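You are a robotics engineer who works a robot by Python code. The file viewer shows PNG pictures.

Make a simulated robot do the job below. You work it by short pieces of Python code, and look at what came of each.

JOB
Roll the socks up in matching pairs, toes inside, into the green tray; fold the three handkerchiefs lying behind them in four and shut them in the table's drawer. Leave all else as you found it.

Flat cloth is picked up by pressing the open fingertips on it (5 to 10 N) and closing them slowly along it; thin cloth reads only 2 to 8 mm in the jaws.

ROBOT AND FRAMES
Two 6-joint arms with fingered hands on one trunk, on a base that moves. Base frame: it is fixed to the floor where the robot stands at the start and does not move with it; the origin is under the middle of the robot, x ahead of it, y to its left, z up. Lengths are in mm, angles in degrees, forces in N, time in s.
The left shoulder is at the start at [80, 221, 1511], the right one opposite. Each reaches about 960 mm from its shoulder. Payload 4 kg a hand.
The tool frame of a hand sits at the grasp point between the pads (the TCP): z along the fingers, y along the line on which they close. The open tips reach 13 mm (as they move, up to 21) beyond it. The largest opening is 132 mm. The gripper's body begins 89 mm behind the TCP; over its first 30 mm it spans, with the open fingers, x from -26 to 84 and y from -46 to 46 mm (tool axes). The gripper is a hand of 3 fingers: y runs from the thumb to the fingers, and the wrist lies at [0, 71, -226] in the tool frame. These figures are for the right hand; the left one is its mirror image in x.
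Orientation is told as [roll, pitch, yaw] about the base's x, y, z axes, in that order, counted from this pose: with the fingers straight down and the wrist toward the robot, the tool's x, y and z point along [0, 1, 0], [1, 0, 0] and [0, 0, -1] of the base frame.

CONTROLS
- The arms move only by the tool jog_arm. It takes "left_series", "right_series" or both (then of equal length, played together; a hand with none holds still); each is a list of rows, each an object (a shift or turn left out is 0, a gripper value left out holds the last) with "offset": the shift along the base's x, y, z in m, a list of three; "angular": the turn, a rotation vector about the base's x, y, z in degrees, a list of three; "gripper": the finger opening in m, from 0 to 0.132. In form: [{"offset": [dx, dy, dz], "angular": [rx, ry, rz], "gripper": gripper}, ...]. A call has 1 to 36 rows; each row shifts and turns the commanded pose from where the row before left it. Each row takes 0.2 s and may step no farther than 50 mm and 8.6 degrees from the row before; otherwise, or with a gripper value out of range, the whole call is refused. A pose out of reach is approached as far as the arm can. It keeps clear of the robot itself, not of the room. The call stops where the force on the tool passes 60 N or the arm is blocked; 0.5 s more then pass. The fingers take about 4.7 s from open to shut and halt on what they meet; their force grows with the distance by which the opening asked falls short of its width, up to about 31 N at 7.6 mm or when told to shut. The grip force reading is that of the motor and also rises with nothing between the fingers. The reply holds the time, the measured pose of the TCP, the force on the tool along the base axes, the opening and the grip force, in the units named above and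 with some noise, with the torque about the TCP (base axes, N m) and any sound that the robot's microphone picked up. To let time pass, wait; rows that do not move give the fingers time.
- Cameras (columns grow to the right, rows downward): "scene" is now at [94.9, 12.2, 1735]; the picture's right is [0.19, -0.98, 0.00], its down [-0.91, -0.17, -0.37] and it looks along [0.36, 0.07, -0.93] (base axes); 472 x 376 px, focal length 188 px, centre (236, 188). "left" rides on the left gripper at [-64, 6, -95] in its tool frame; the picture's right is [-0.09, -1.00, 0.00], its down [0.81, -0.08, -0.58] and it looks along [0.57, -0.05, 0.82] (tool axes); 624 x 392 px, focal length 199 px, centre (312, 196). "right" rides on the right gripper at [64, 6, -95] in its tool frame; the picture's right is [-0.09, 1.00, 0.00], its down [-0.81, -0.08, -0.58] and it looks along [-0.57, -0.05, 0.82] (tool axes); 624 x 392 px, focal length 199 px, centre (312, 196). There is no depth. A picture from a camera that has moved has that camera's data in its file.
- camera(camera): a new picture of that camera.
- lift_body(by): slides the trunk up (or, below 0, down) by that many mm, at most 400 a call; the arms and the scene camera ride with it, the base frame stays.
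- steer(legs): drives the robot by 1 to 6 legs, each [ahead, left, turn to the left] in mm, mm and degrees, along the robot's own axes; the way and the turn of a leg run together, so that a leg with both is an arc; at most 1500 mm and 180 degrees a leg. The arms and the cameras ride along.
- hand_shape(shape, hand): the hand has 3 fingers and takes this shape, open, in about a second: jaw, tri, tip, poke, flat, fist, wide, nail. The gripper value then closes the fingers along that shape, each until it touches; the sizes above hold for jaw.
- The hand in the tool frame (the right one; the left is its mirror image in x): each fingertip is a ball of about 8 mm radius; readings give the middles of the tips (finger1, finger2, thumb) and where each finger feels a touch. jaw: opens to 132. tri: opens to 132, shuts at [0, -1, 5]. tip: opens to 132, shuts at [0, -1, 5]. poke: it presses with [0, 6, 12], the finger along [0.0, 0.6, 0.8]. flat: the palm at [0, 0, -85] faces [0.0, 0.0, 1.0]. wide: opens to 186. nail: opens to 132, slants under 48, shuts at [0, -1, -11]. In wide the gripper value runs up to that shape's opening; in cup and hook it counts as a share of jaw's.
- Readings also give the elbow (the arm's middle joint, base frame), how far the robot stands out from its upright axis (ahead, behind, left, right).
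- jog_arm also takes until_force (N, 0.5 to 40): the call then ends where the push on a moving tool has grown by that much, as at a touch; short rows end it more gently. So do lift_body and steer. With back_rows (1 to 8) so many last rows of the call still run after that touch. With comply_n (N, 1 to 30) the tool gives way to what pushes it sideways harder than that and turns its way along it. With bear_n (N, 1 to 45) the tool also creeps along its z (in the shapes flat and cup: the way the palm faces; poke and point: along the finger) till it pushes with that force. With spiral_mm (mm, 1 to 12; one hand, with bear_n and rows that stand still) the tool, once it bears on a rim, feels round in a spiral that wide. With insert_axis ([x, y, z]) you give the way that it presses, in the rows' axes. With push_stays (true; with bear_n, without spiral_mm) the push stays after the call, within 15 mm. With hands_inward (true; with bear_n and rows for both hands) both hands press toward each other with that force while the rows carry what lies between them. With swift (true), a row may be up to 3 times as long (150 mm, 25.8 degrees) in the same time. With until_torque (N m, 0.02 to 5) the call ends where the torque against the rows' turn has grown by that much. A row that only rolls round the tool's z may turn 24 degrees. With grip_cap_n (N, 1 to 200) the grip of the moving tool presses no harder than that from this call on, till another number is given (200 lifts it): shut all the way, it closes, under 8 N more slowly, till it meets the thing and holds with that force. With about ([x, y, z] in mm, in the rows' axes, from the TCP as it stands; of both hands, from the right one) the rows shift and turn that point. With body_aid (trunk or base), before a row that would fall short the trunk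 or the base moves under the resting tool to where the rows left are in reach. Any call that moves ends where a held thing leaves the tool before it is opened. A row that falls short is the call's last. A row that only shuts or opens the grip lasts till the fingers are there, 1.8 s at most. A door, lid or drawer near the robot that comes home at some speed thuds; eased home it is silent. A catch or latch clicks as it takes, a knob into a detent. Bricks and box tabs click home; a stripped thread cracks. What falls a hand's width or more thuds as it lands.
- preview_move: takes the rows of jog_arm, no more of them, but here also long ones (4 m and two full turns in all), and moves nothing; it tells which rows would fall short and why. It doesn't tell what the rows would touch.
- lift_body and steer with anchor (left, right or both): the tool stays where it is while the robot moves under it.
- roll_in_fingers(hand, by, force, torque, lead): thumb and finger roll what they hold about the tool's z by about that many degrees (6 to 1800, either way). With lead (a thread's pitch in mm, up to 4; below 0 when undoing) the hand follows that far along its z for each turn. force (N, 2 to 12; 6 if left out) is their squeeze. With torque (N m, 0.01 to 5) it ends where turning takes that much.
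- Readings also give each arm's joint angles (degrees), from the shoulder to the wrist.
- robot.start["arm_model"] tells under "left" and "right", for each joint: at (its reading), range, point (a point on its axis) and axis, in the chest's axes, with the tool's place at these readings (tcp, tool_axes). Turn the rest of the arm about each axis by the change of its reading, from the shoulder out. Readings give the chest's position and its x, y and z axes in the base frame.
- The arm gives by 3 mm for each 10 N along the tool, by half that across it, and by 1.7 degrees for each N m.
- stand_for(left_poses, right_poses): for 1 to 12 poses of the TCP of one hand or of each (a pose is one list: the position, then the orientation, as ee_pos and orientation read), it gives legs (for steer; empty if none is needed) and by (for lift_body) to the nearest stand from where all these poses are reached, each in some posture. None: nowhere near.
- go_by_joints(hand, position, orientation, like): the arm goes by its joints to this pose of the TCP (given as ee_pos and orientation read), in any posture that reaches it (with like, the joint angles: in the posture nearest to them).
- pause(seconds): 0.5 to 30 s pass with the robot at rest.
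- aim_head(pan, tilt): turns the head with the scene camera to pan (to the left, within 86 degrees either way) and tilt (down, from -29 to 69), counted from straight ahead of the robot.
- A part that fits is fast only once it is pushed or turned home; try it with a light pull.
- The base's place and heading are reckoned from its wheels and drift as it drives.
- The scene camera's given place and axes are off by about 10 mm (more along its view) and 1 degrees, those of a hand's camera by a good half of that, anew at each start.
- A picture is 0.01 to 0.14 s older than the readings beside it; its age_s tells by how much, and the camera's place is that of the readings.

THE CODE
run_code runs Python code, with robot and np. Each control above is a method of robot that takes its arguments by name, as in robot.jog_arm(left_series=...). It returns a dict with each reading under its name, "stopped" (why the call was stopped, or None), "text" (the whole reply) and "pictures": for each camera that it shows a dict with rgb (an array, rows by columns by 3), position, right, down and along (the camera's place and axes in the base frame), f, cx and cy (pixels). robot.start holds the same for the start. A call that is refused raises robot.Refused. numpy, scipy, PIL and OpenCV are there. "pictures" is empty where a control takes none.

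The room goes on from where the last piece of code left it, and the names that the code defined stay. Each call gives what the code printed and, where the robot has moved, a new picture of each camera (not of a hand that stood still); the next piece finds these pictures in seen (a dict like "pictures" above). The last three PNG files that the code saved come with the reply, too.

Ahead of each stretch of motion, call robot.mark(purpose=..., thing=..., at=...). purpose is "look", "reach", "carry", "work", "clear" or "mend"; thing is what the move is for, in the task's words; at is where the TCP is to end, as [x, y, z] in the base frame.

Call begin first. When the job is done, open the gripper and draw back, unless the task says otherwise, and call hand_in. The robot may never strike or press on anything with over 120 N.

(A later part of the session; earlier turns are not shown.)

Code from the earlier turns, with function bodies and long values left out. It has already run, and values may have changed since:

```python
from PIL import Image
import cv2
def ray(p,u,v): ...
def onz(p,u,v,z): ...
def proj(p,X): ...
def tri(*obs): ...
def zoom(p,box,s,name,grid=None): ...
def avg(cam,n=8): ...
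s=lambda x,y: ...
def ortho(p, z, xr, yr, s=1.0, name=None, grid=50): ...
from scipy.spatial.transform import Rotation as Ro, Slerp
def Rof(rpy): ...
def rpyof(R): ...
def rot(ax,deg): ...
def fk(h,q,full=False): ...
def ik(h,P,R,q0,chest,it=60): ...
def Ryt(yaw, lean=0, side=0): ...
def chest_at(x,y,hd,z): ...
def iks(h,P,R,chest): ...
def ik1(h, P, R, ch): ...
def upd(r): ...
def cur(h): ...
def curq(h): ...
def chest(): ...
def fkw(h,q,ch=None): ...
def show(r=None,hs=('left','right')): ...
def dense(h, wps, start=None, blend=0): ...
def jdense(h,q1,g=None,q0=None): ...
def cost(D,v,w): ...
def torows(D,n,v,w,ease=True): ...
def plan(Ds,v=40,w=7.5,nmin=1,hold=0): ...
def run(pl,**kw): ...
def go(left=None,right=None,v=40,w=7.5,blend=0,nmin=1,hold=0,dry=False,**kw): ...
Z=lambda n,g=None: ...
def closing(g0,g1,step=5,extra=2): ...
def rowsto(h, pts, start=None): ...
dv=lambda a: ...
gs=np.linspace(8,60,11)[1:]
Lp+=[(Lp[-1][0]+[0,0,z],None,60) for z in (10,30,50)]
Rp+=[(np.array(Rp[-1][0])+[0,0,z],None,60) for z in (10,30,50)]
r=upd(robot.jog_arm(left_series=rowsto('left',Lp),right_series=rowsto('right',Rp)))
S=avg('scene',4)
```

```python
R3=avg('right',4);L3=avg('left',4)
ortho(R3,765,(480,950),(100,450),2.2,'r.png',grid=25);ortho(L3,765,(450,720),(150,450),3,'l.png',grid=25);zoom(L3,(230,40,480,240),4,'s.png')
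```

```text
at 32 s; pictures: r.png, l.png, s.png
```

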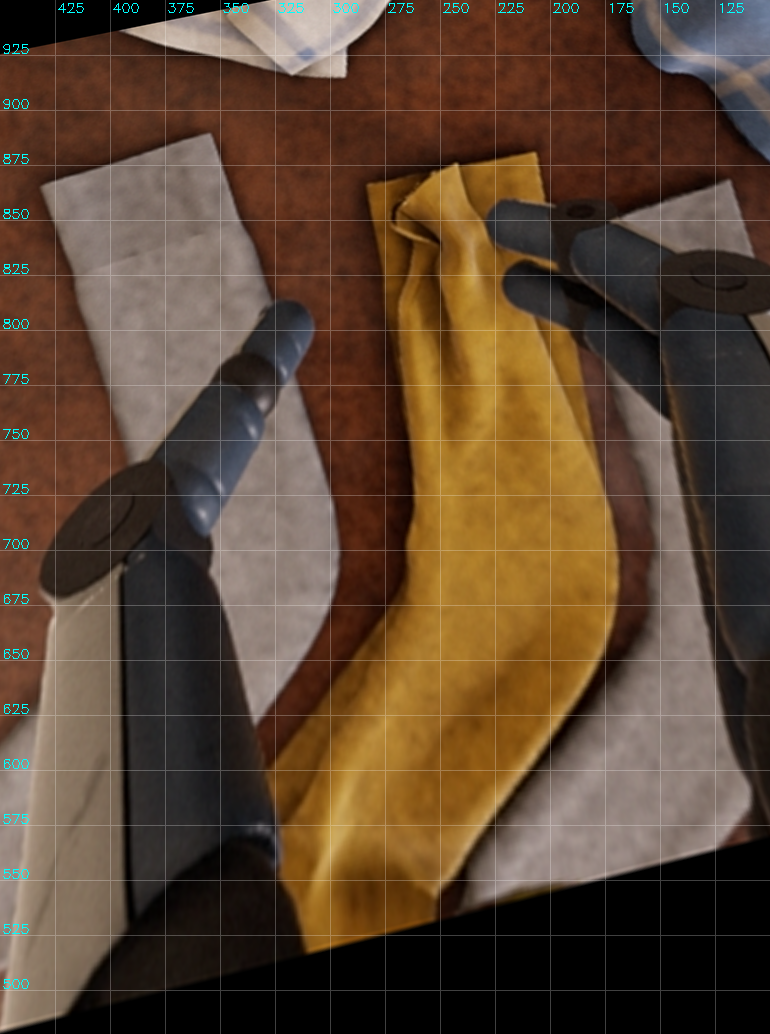

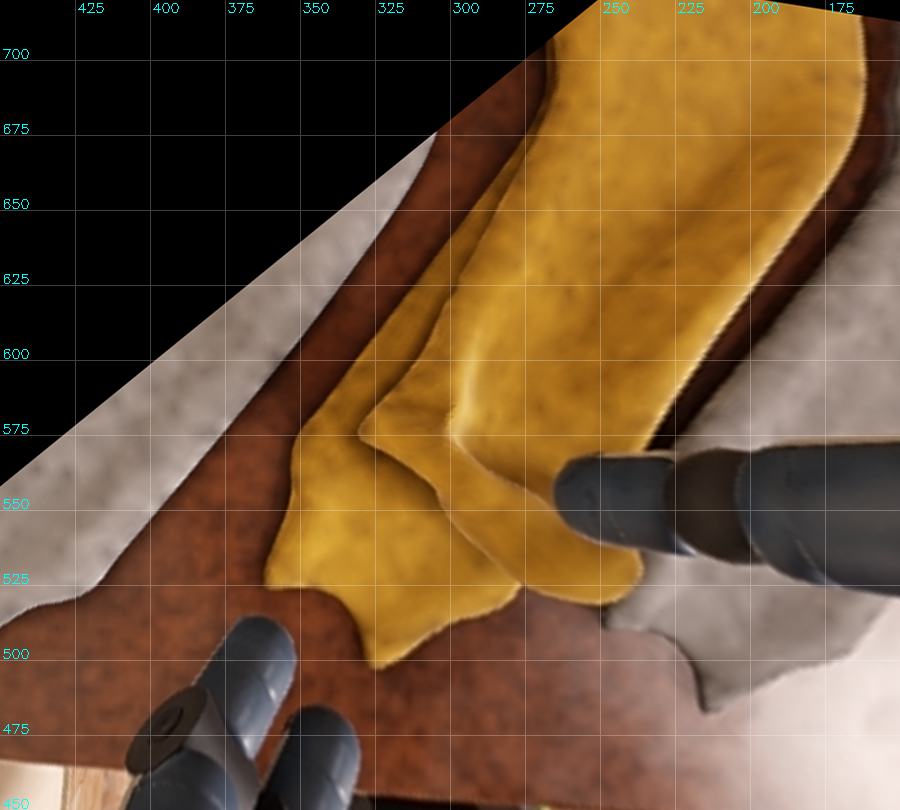

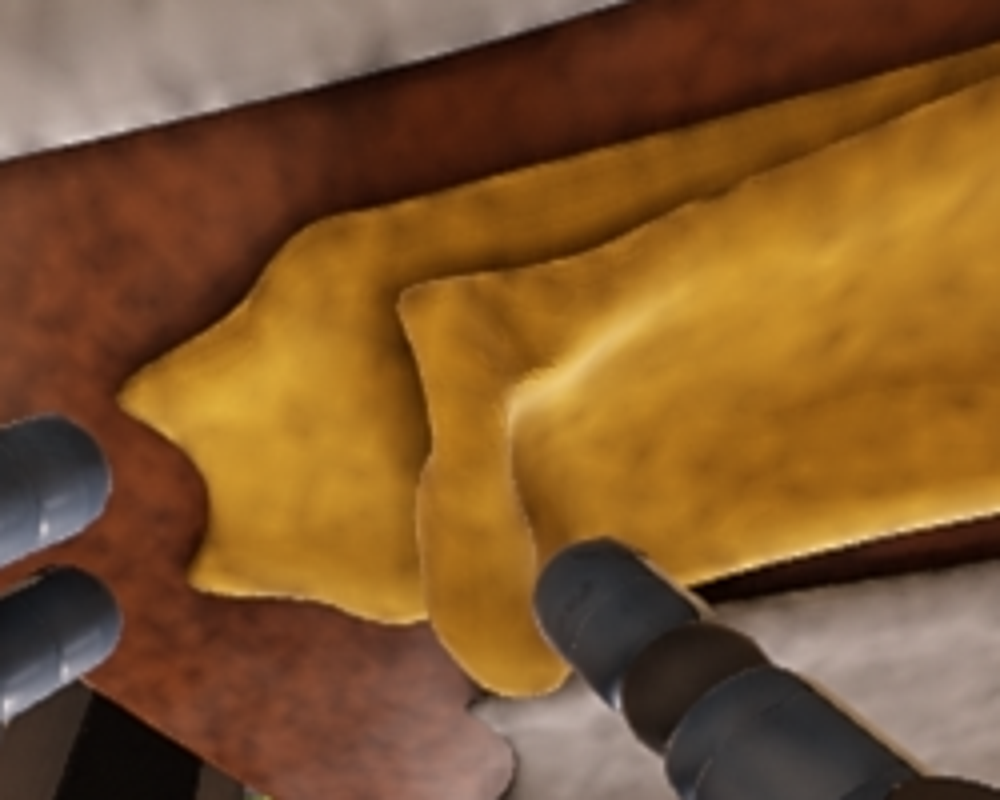

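```python
ZT=760.
def tcp_from(R,g,thumb=None,fing=None):
    if thumb is not None: return np.array(thumb,float)-R@np.array([0,-(g/2+9),4.3])
    return np.array(fing,float)-R@np.array([0,g/2+8,4.7])
O=np.array([518,336,0.]);d=dv(-42);up=np.array([0,0,1.])
Sx=lambda s_,z: O+d*s_+up*z
R=Ryt(138)
for l in (-50,-40,0,35,45):
    q,ok,m=ik1('left',Sx(60,780),Ryt(138,l),chest());print(l,ok,q.round())
robot.mark(purpose='reach',thing='yellow socks (toes)',at=Sx(8,775).tolist())
P=tcp_from(R,28,thumb=Sx(30,ZT+14))
r=go(left=[(P+up*25,R,28),(P,R,28)],right=[((820,220,880),Ryt(-73,0,-17),60),((760,60,900),Ryt(-73,0,-12),60)],v=30,blend=30);show(r)
r=upd(robot.jog_arm(left_series=Z(5),bear_n=5));show(r,['left'])
zoom(robot.camera(camera='left')['pictures']['left'],(200,80,450,280),4,'l.png')
```

```text
-50 True [ -17.    9.    0.   93.   -4. -111.  159.]
-40 True [ -15.    4.    0.  102.   -0. -106.  158.]
0 True [ -1. -18.   0. 125.  23. -74. 145.]
35 True [ 21. -32.   0. 120.  73. -58.  97.]
45 True [ 28. -32.   0. 114.  88. -64.  84.]
t 34.8 stopped None
  left [523.5, 330.6, 778.7] [0.0, 0.1, 137.9] F [-0.1, 0.3, 0.1] gap 29.3 gf 0.0 q [7, -25, 0, 130, 27, -75, 136]
  right [760.2, 59.6, 900.4] [12.2, -0.1, -72.9] F [-0.4, 0.2, 0.0] gap 59.8 gf 0.0 q [-10, 27, 0, 91, 44, -109, 92]
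t 36.0 stopped None
  left [523.3, 330.4, 774.9] [0.0, 0.3, 137.9] F [0.0, -0.1, 4.7] gap 29.3 gf 0.0 q [7, -25, 0, 129, 28, -74, 136]
at 36 s; pictures: scene, right, left, l.png
```

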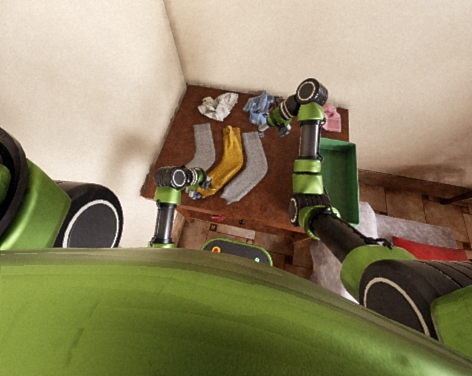

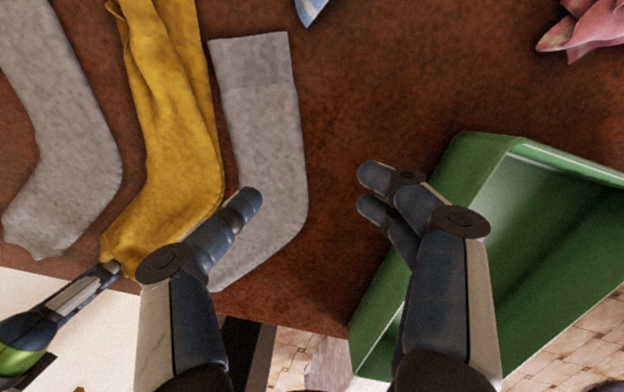

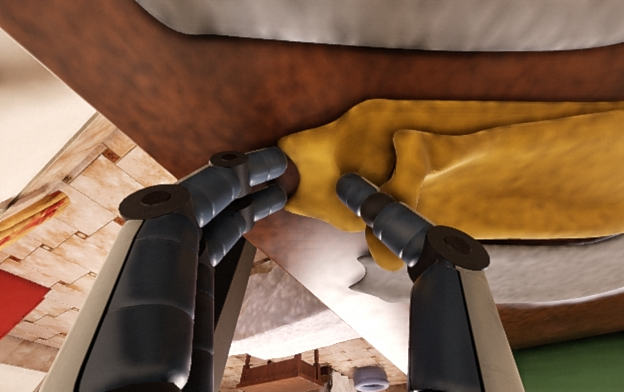

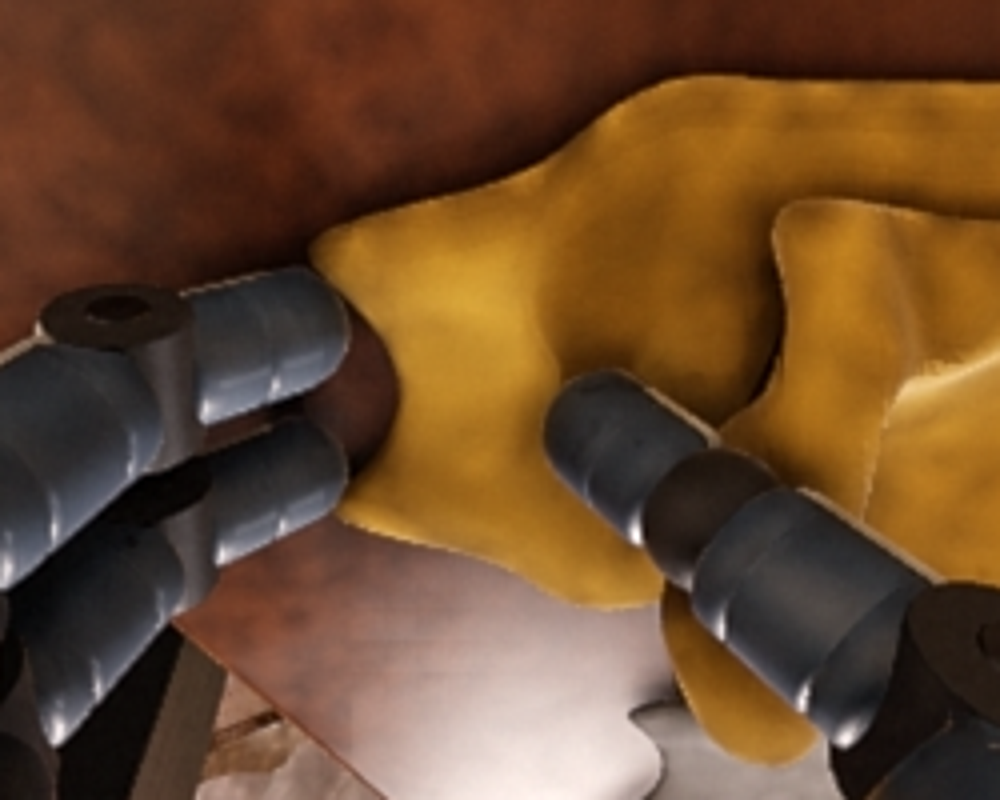

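```python
def close_fixed(h,g0,g1,fix='thumb',step=4,extra=2,flat=True):
    P,R=cur(h);y=R[:,1].copy()
    n=int(np.ceil(abs(g0-g1)/step));rows=[]
    sg={'thumb':-1,'fing':1,'mid':0}[fix] if isinstance(fix,str) else fix
    for g in np.linspace(g0,g1,n+1)[1:]:
        rows.append({'offset':(sg*y*(g0-g1)/n/2/1000).tolist(),'gripper':max(0,g)/1000})
    return rows+Z(extra,g1)
r=upd(robot.jog_arm(left_series=close_fixed('left',28,0),bear_n=4,grip_cap_n=14));show(r,['left']);print(r['left_fingertips'])
def lz(cam='left',box=(190,70,450,280),name='l.png',k=4): 
    p=avg(cam,2);zoom(p,box,k,name);return p
lz();
```

```text
t 38.4 stopped None
  left [533.9, 321.7, 772.6] [0.0, 0.1, 137.9] F [-1.6, 1.2, 5.4] gap 5.9 gf 14.1 q [4, -24, 0, 128, 26, -73, 138]
[[-11.4, 7.9, 4.2], [11.8, 7.2, 3.5], [-0.2, -4.4, 1.5]]
at 38 s; pictures: scene, left, l.png
```

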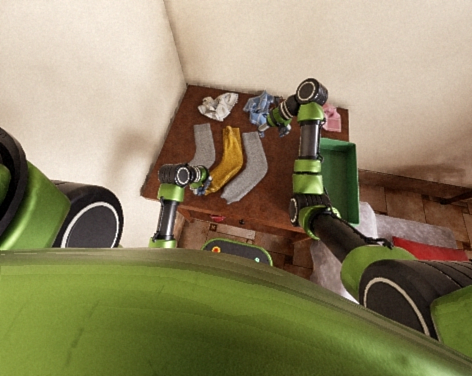

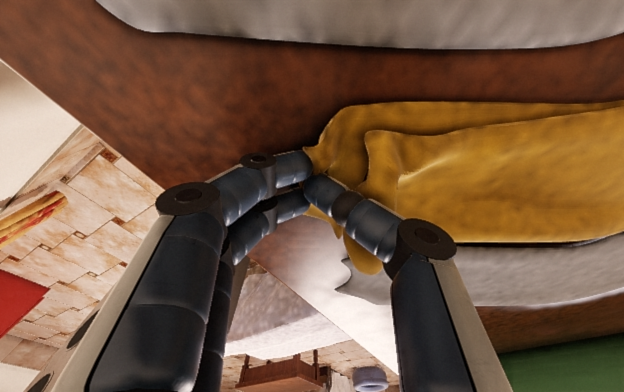

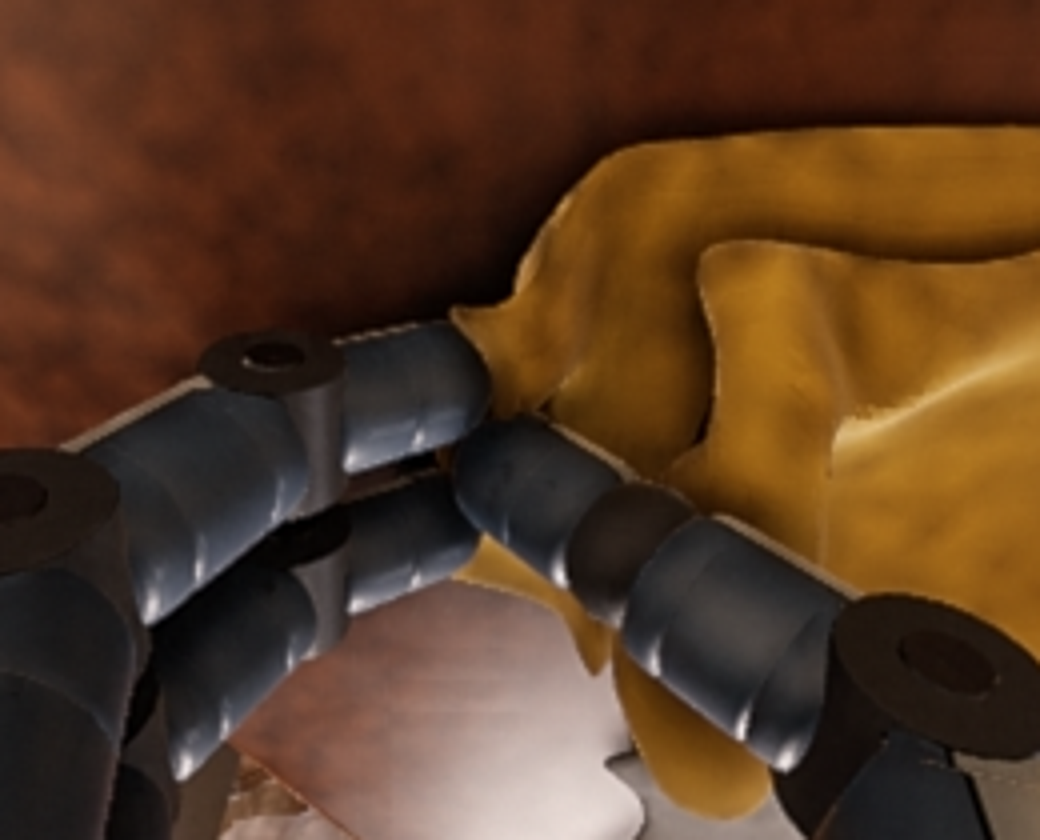

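```python
robot.mark(purpose='work',thing='yellow socks (roll)',at=Sx(78,790).tolist())
wp=[(Sx(s_,z),Ryt(138,l)) for s_,z,l in [(24,790,-6),(40,803,-18),(60,803,-30),(79,790,-40)]]
r=go(left=wp,v=9,w=5,blend=8);show(r,['left']);lz();
lz('right',(60,150,260,330),'r.png',5);
```

```text
t 41.1 stopped None
  left [576.4, 283.5, 788.0] [-0.2, -40.0, 138.3] F [-3.3, -1.6, 0.5] gap 5.1 gf 13.7 q [-16, 6, 0, 101, 0, -107, 159]
at 41 s; pictures: scene, left, l.png, r.png
```

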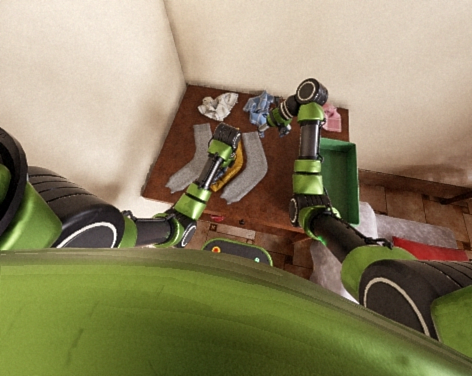

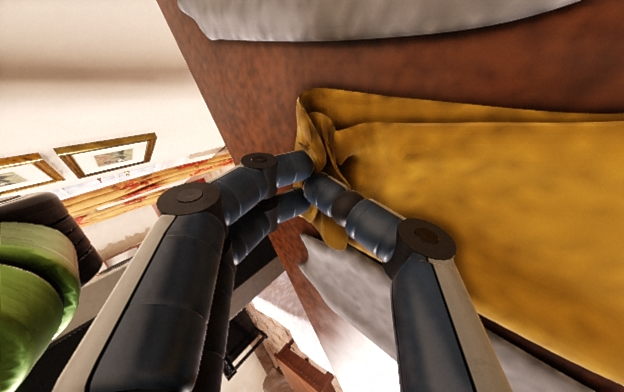

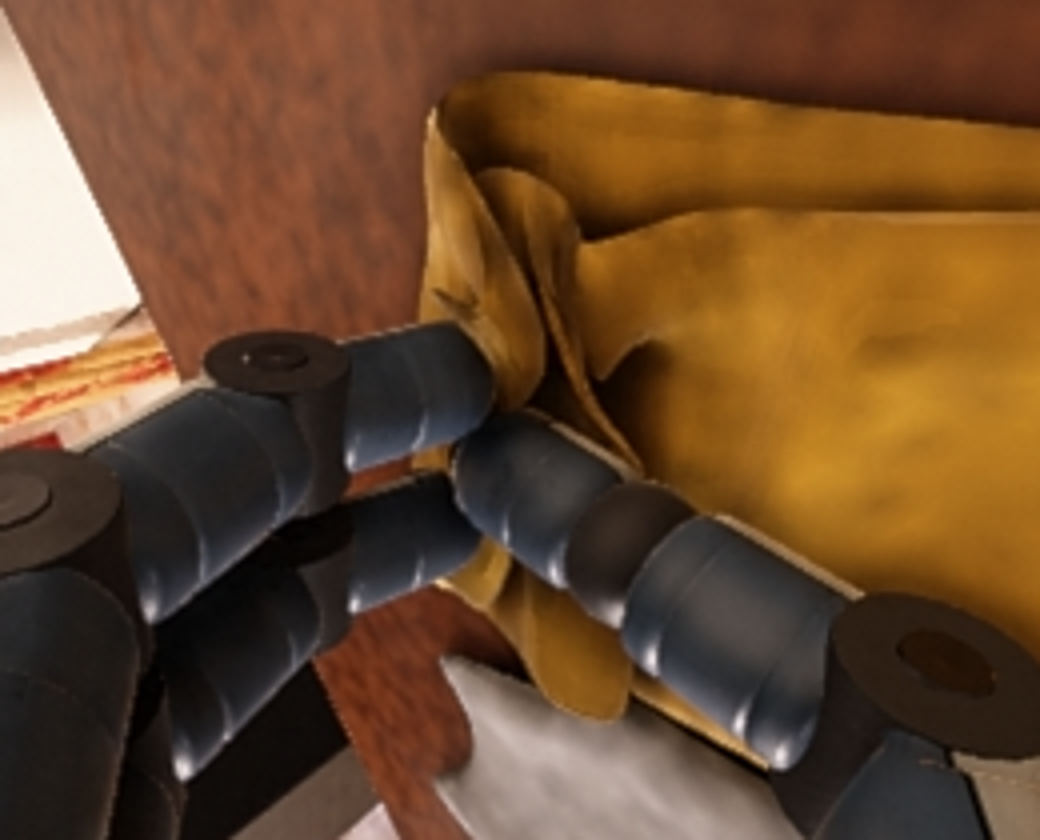

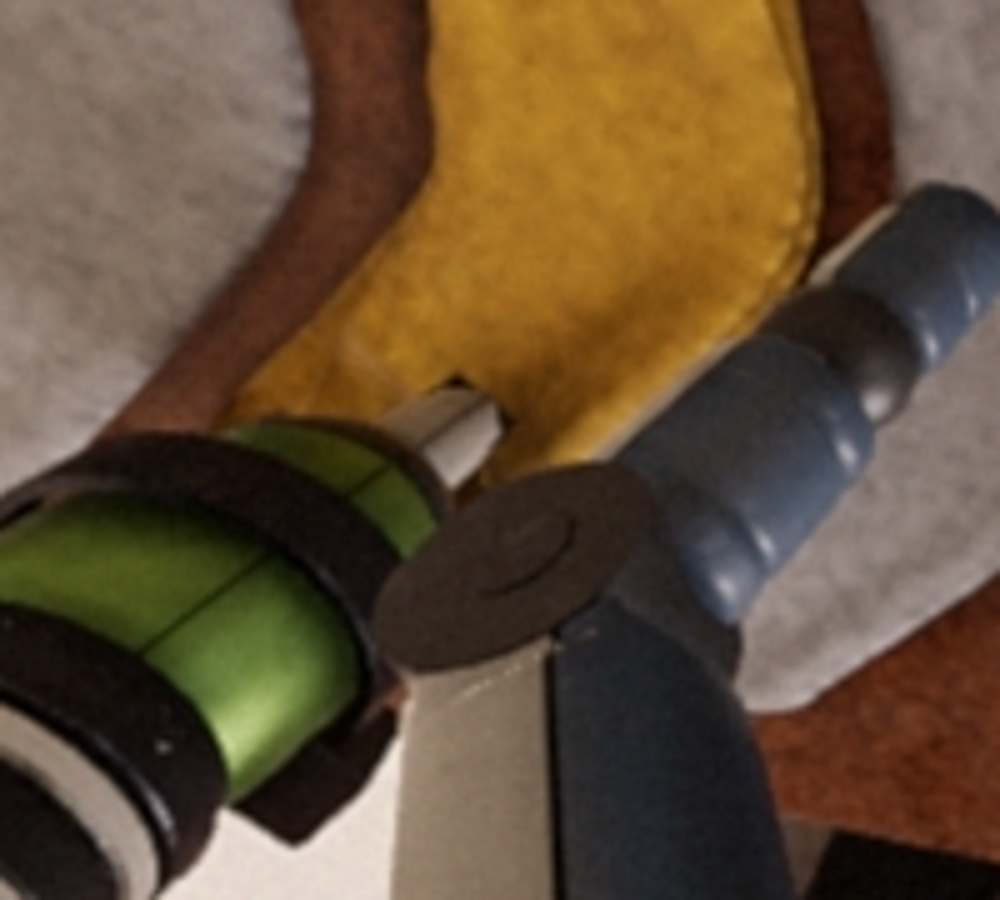

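```python
def sideview(p,O,ang,w,sr,zr=(745,850),k=6,name='s.png'):
    d=dv(ang);n=dv(ang+90)
    ss=np.arange(sr[0],sr[1],1/k);zs=np.arange(zr[1],zr[0],-1/k)
    Sg,Zg=np.meshgrid(ss,zs);W=O[None,None]*[1,1,0]+Sg[...,None]*d+w*n+Zg[...,None]*up
    uv=proj(p,W).astype(np.float32)
    im=cv2.remap(np.ascontiguousarray(p['rgb']),uv[...,0]-.5,uv[...,1]-.5,cv2.INTER_CUBIC);ov=im.copy()
    for x in range(int(np.ceil(sr[0]/10))*10,sr[1],10):
        c=int((x-sr[0])*k);cv2.line(ov,(c,0),(c,im.shape[0]),(255,255,255),1);[cv2.putText(a,str(x),(c+2,12),0,.45,(0,255,255),1) for a in(im,ov)]
    for z in range(int(np.ceil(zr[0]/10))*10,zr[1],10):
        c=int((zr[1]-z)*k);cv2.line(ov,(0,c),(im.shape[1],c),(255,255,255),1);[cv2.putText(a,str(z),(2,c-2),0,.45,(0,255,255),1) for a in(im,ov)]
    Image.fromarray(cv2.addWeighted(im,.75,ov,.25,0)).save(name)
def along(p,O,ang,z,sr,wr=(-90,90),k=5,name='t.png'):
    d=dv(ang);n=dv(ang+90)
    ss=np.arange(sr[0],sr[1],1/k);ws=np.arange(wr[1],wr[0],-1/k)
    Sg,Wg=np.meshgrid(ss,ws);W=O[None,None]*[1,1,0]+Sg[...,None]*d+Wg[...,None]*n+z*up
    uv=proj(p,W).astype(np.float32);uv[(W-p['position'])@p['along']<1]=-99
    im=cv2.remap(np.ascontiguousarray(p['rgb']),uv[...,0]-.5,uv[...,1]-.5,cv2.INTER_CUBIC);ov=im.copy()
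    for x in range(int(np.ceil(sr[0]/20))*20,sr[1],20):
        c=int((x-sr[0])*k);cv2.line(ov,(c,0),(c,im.shape[0]),(255,255,255),1);[cv2.putText(a,str(x),(c+2,12),0,.45,(0,255,255),1) for a in(im,ov)]
    for z in range(int(np.ceil(wr[0]/20))*20,wr[1],20):
        c=int((wr[1]-z)*k);cv2.line(ov,(0,c),(im.shape[1],c),(255,255,255),1);[cv2.putText(a,str(z),(2,c-2),0,.45,(0,255,255),1) for a in(im,ov)]
    Image.fromarray(cv2.addWeighted(im,.75,ov,.25,0)).save(name)
p=avg('left',3);along(p,O,-42,763,(0,220));sideview(p,O,-42,42,(10,170),(720,830));print(p['position'],(p['position']-O)@d,(p['position']-O)@dv(48))
```

```text
[660.6 293.3 864.8] 134.5443290045997 63.68574041888848
at 41 s; pictures: t.png, s.png
```

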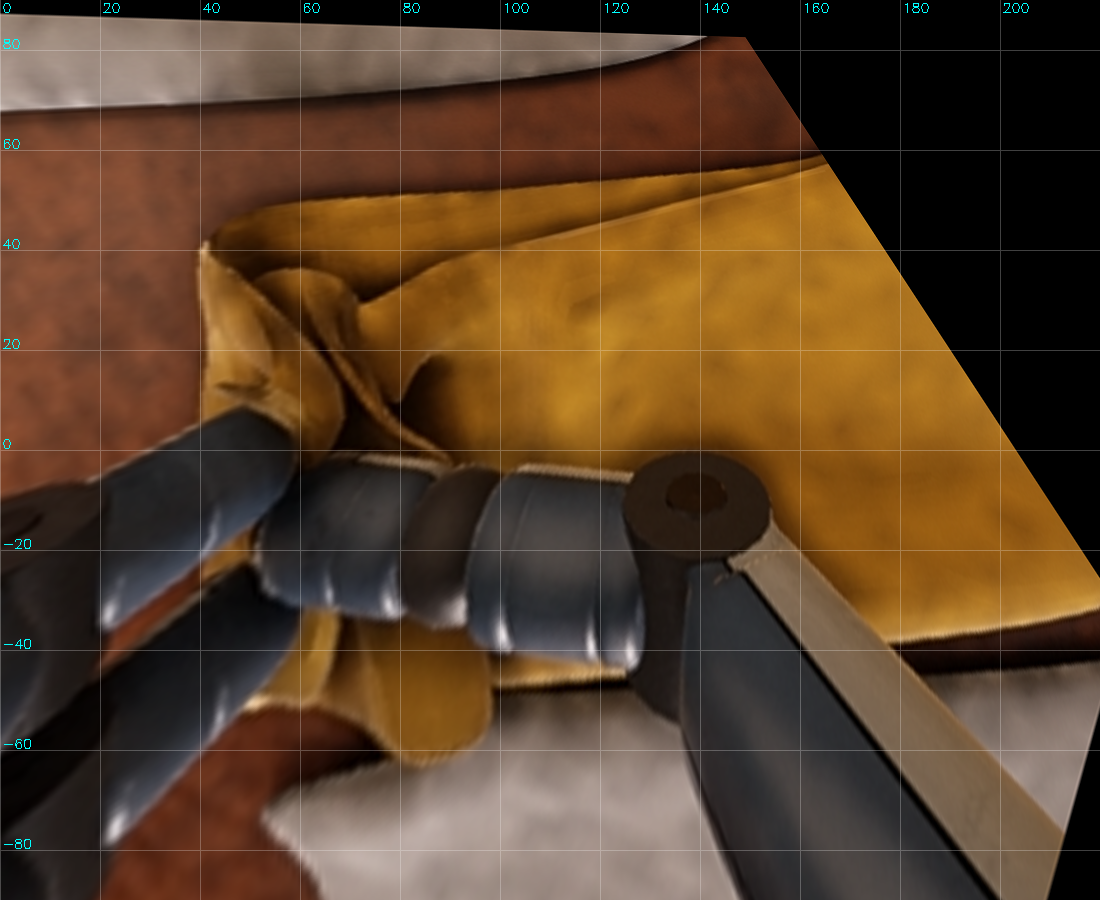

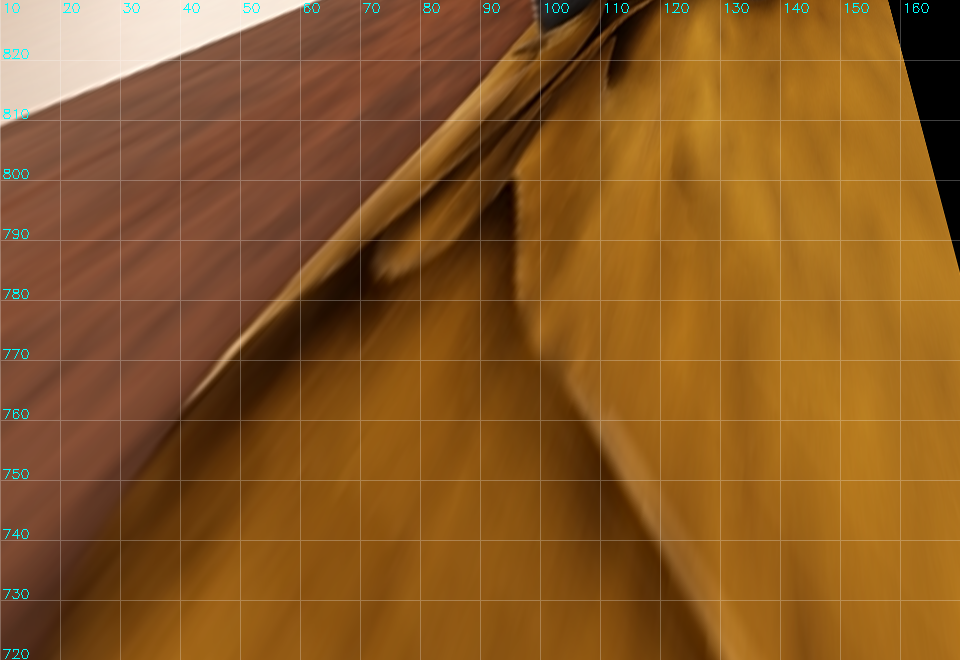

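```python
wp=[(Sx(90,788),Ryt(138,-43)),(Sx(97,782),Ryt(138,-45))]
r=go(left=wp,v=7,w=5,blend=4);show(r,['left'])
R=Ryt(138,-45)
pts=[(Sx(97,782),R,9),(Sx(98,784),R,14),(Sx(104,787),R,18),(Sx(114,793),R,22),(Sx(120,805),Ryt(138,-41),27)]
r=upd(robot.jog_arm(left_series=rowsto('left',pts)))
r=go(left=[(Sx(105,828),Ryt(138,-25),36),(Sx(62,822),Ryt(138,12),36)],v=25,blend=20);show(r,['left'])
p=lz();along(p,O,-42,770,(0,220))
```

```text
t 42.7 stopped None
  left [590.4, 270.5, 781.5] [0.2, -44.8, 138.0] F [-4.2, -1.3, 1.0] gap 5.1 gf 13.9 q [-17, 11, 0, 92, -2, -108, 160]
t 46.8 stopped None
  left [564.7, 294.9, 822.1] [0.2, 12.1, 138.2] F [1.2, 0.1, -0.1] gap 35.2 gf 0.0 q [5, -23, 0, 132, 34, -69, 138]
at 47 s; pictures: scene, left, l.png, t.png
```

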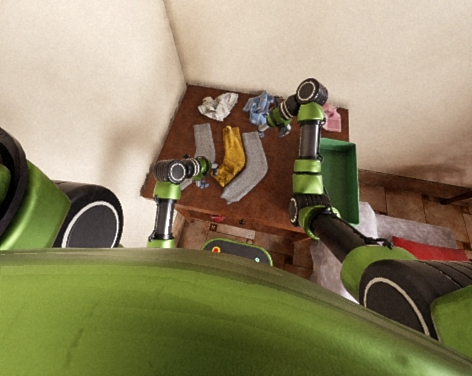

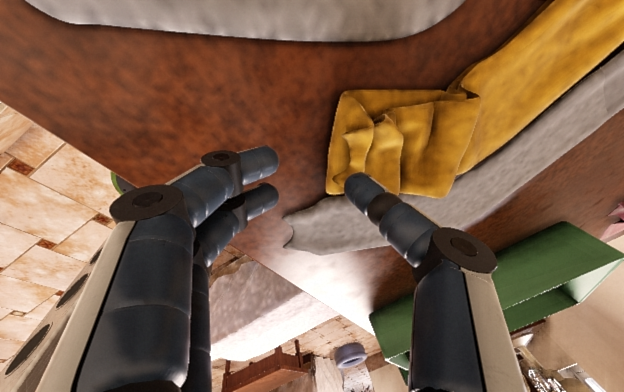

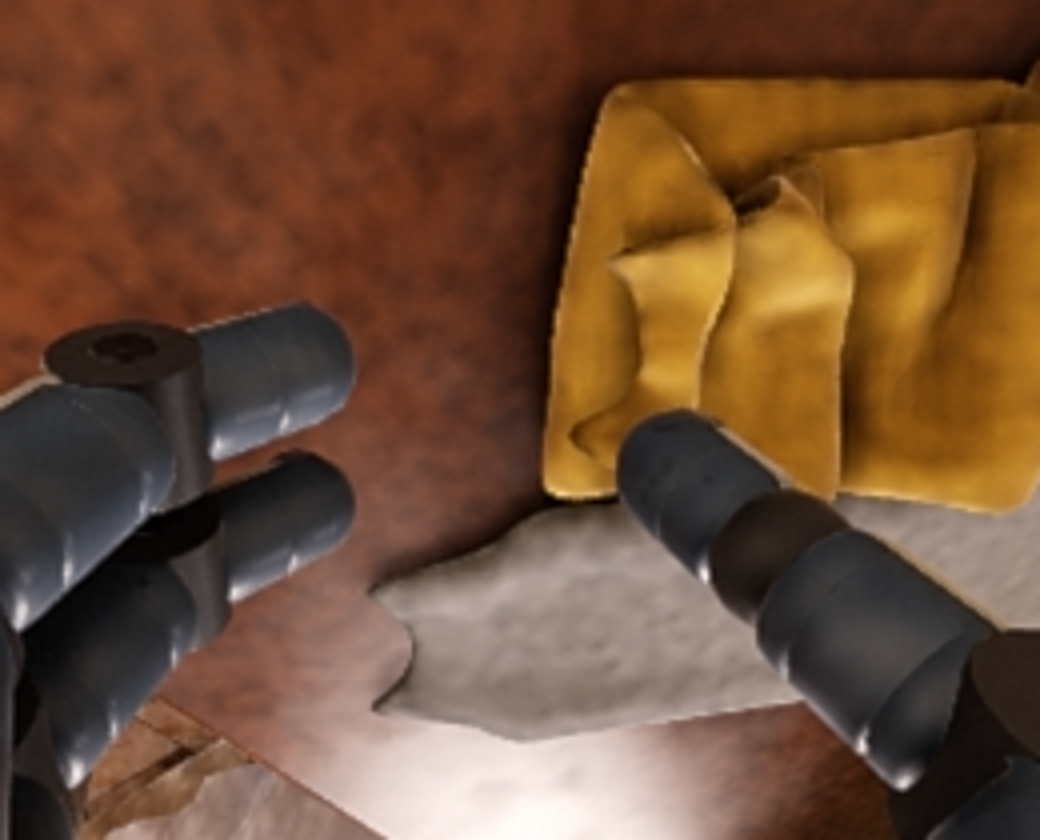

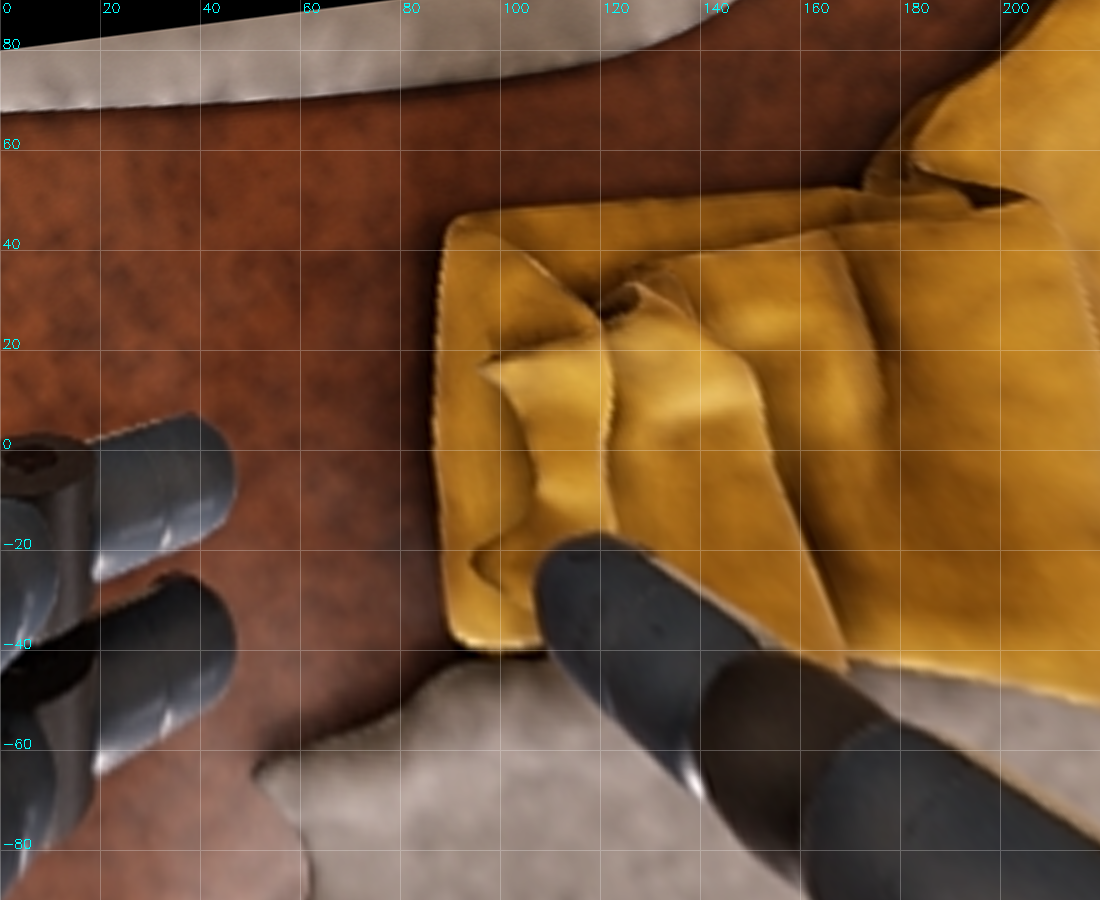

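```python
R4=avg('right',4);S=avg('scene',5);zoom(R4,(40,0,320,300),3.6,'r.png');zoom(S,(170,110,280,215),9,'s.png');zoom(p,(300,0,624,230),3.6,'l.png')
```

```text
at 47 s; pictures: r.png, s.png, l.png
```

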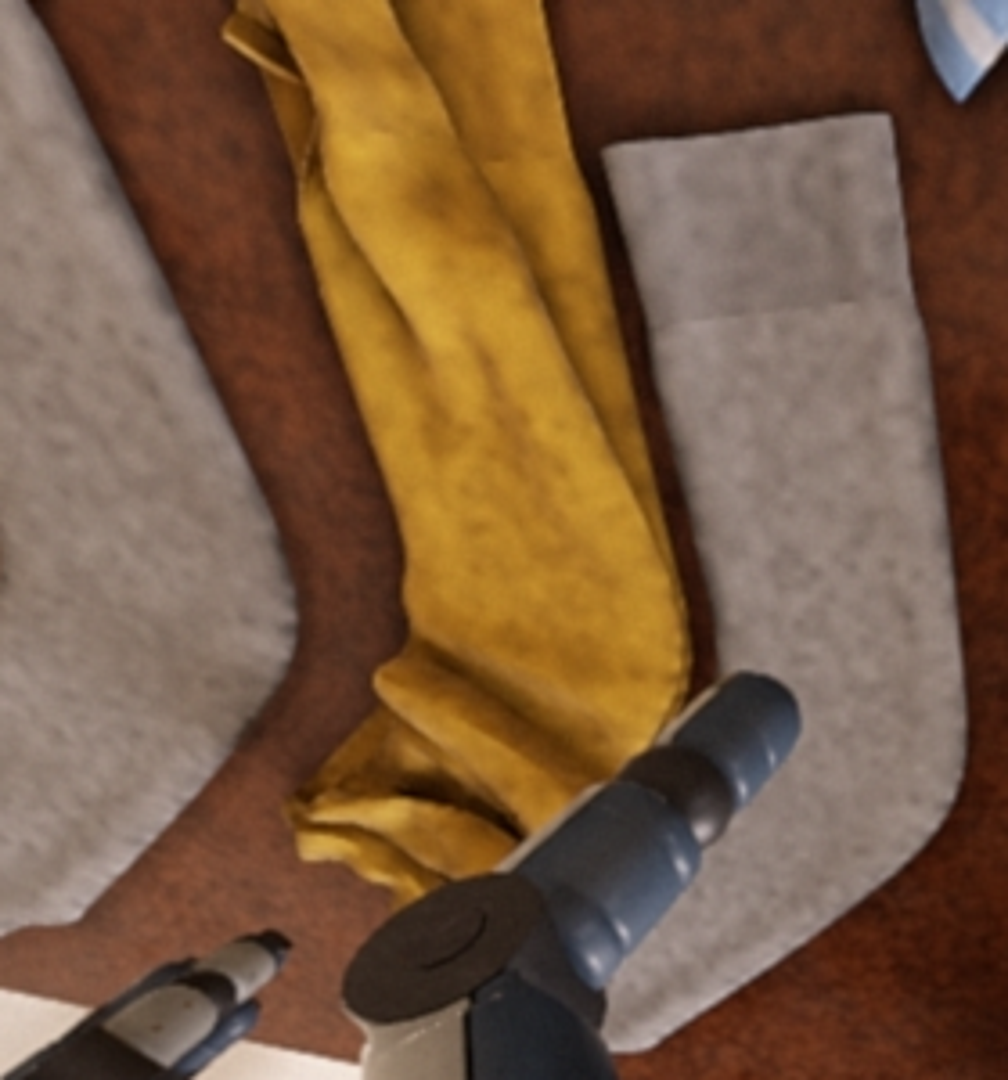

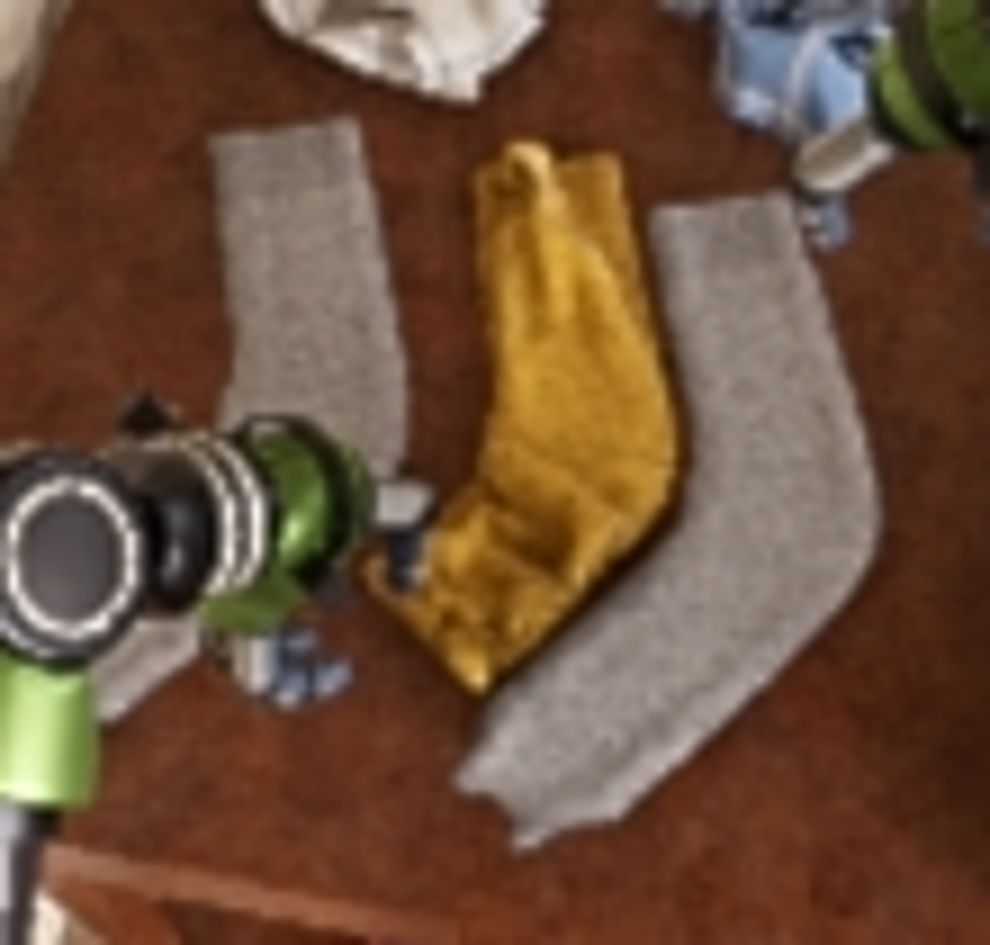

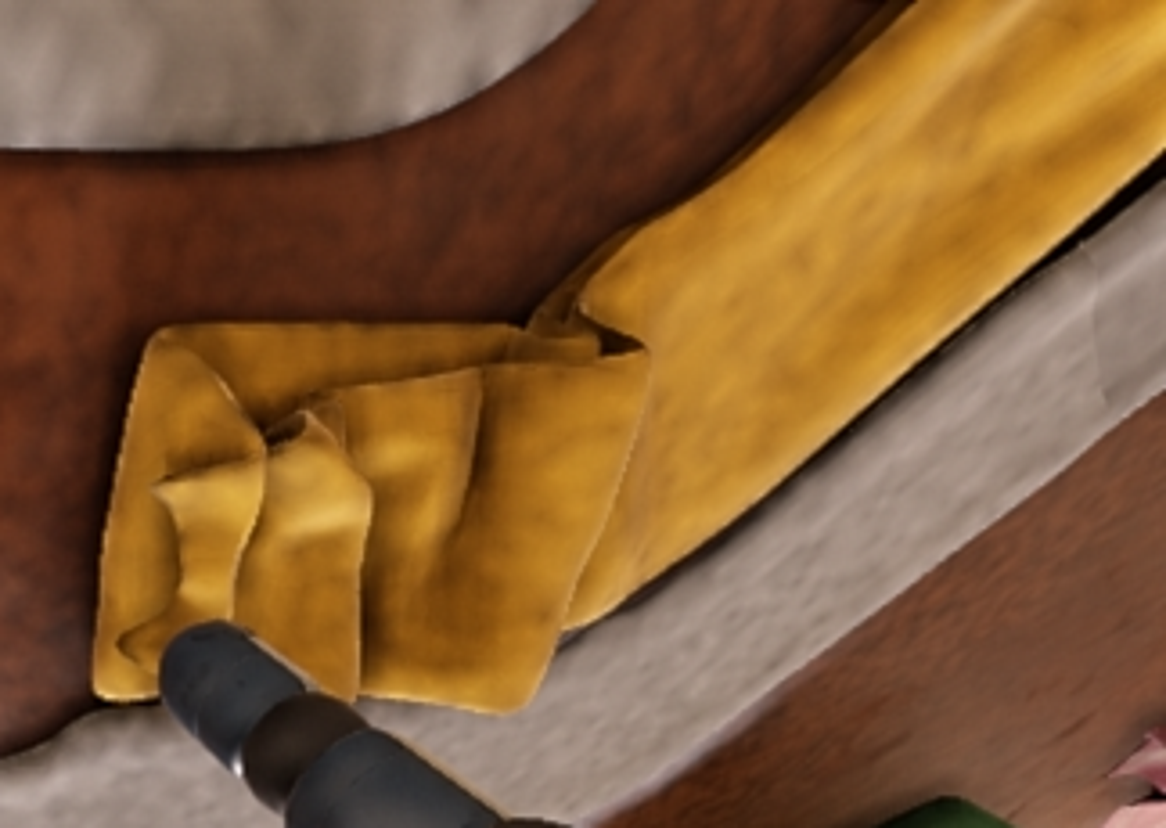

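```python
def Sw(s_,z,w=0): return O+d*s_+np.array([-d[1],d[0],0])*w+up*z
def grab(sf,g,lean,w=0,yaw=138,cap=12,h='left',zf=ZT+8.5,fix='fing'):
    R=Ryt(yaw,lean);P=tcp_from(R,g,fing=Sw(sf,zf,w))
    r=go(**{h:[(P+up*22-d*2,R,g),(P,R,g)]},v=18,blend=16);show(r,[h])
    r=upd(robot.jog_arm(**{h+'_series':close_fixed(h,g,4,fix,extra=0)+Z(3,0)},grip_cap_n=cap));show(r,[h]);print(r[h+'_fingertips'])
robot.mark(purpose='work',thing='yellow socks (roll)',at=Sx(90,775).tolist())
grab(77,25,14,w=3);lz();
```

```text
t 48.2 stopped None
  left [590.4, 273.9, 778.3] [0.2, 13.9, 137.9] F [1.3, 0.2, 0.8] gap 25.5 gf 0.0 q [2, -21, 0, 123, 35, -60, 136]
t 50.3 stopped None
  left [583.0, 280.1, 775.0] [0.2, 13.9, 137.9] F [1.4, 0.0, 0.4] gap 9.5 gf 12.1 q [3, -22, 0, 123, 37, -60, 134]
[[-12.5, 8.3, 3.5], [13.0, 7.9, 3.5], [0.2, -6.2, 1.4]]
at 50 s; pictures: scene, left, l.png
```

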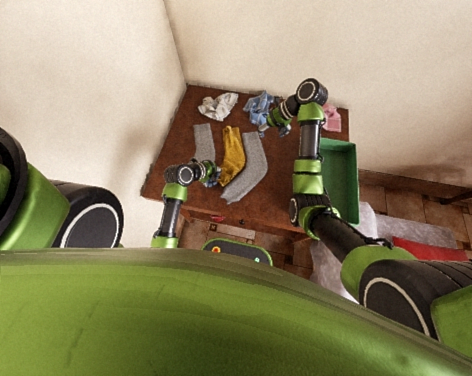

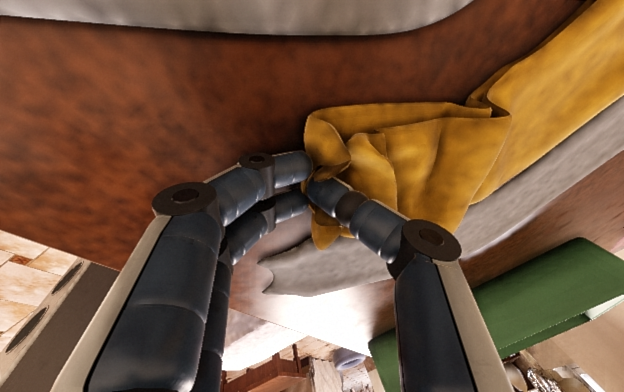

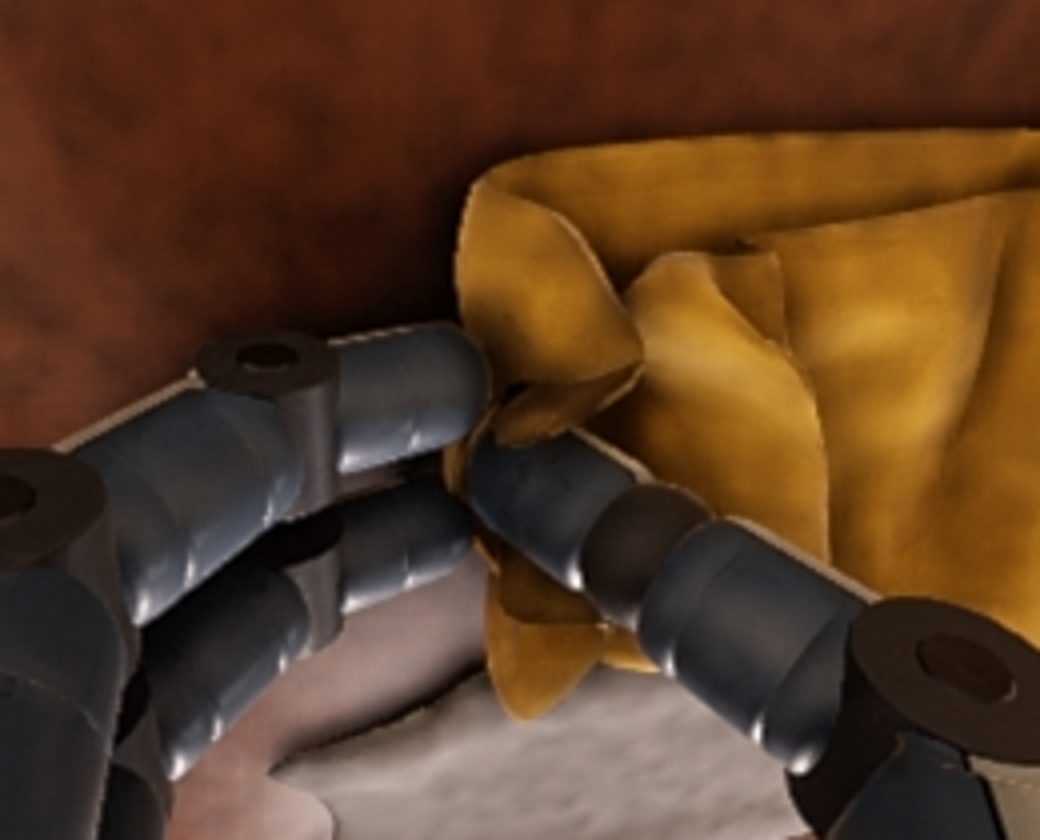

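```python
r=go(left=[(Sw(78,780,3),Ryt(138,12)),(Sw(56,785,3),Ryt(138,6)),(Sw(60,800,3),Ryt(138,-4))],v=10,w=5,blend=8);show(r,['left']);p=lz();along(p,O,-42,765,(0,240),k=4.5)
```

```text
t 52.1 stopped None
  left [564.2, 298.6, 800.7] [-0.1, -3.9, 138.1] F [-0.1, -0.5, -0.5] gap 9.2 gf 11.8 q [-3, -15, 0, 127, 19, -81, 148]
at 52 s; pictures: scene, left, l.png, t.png
```

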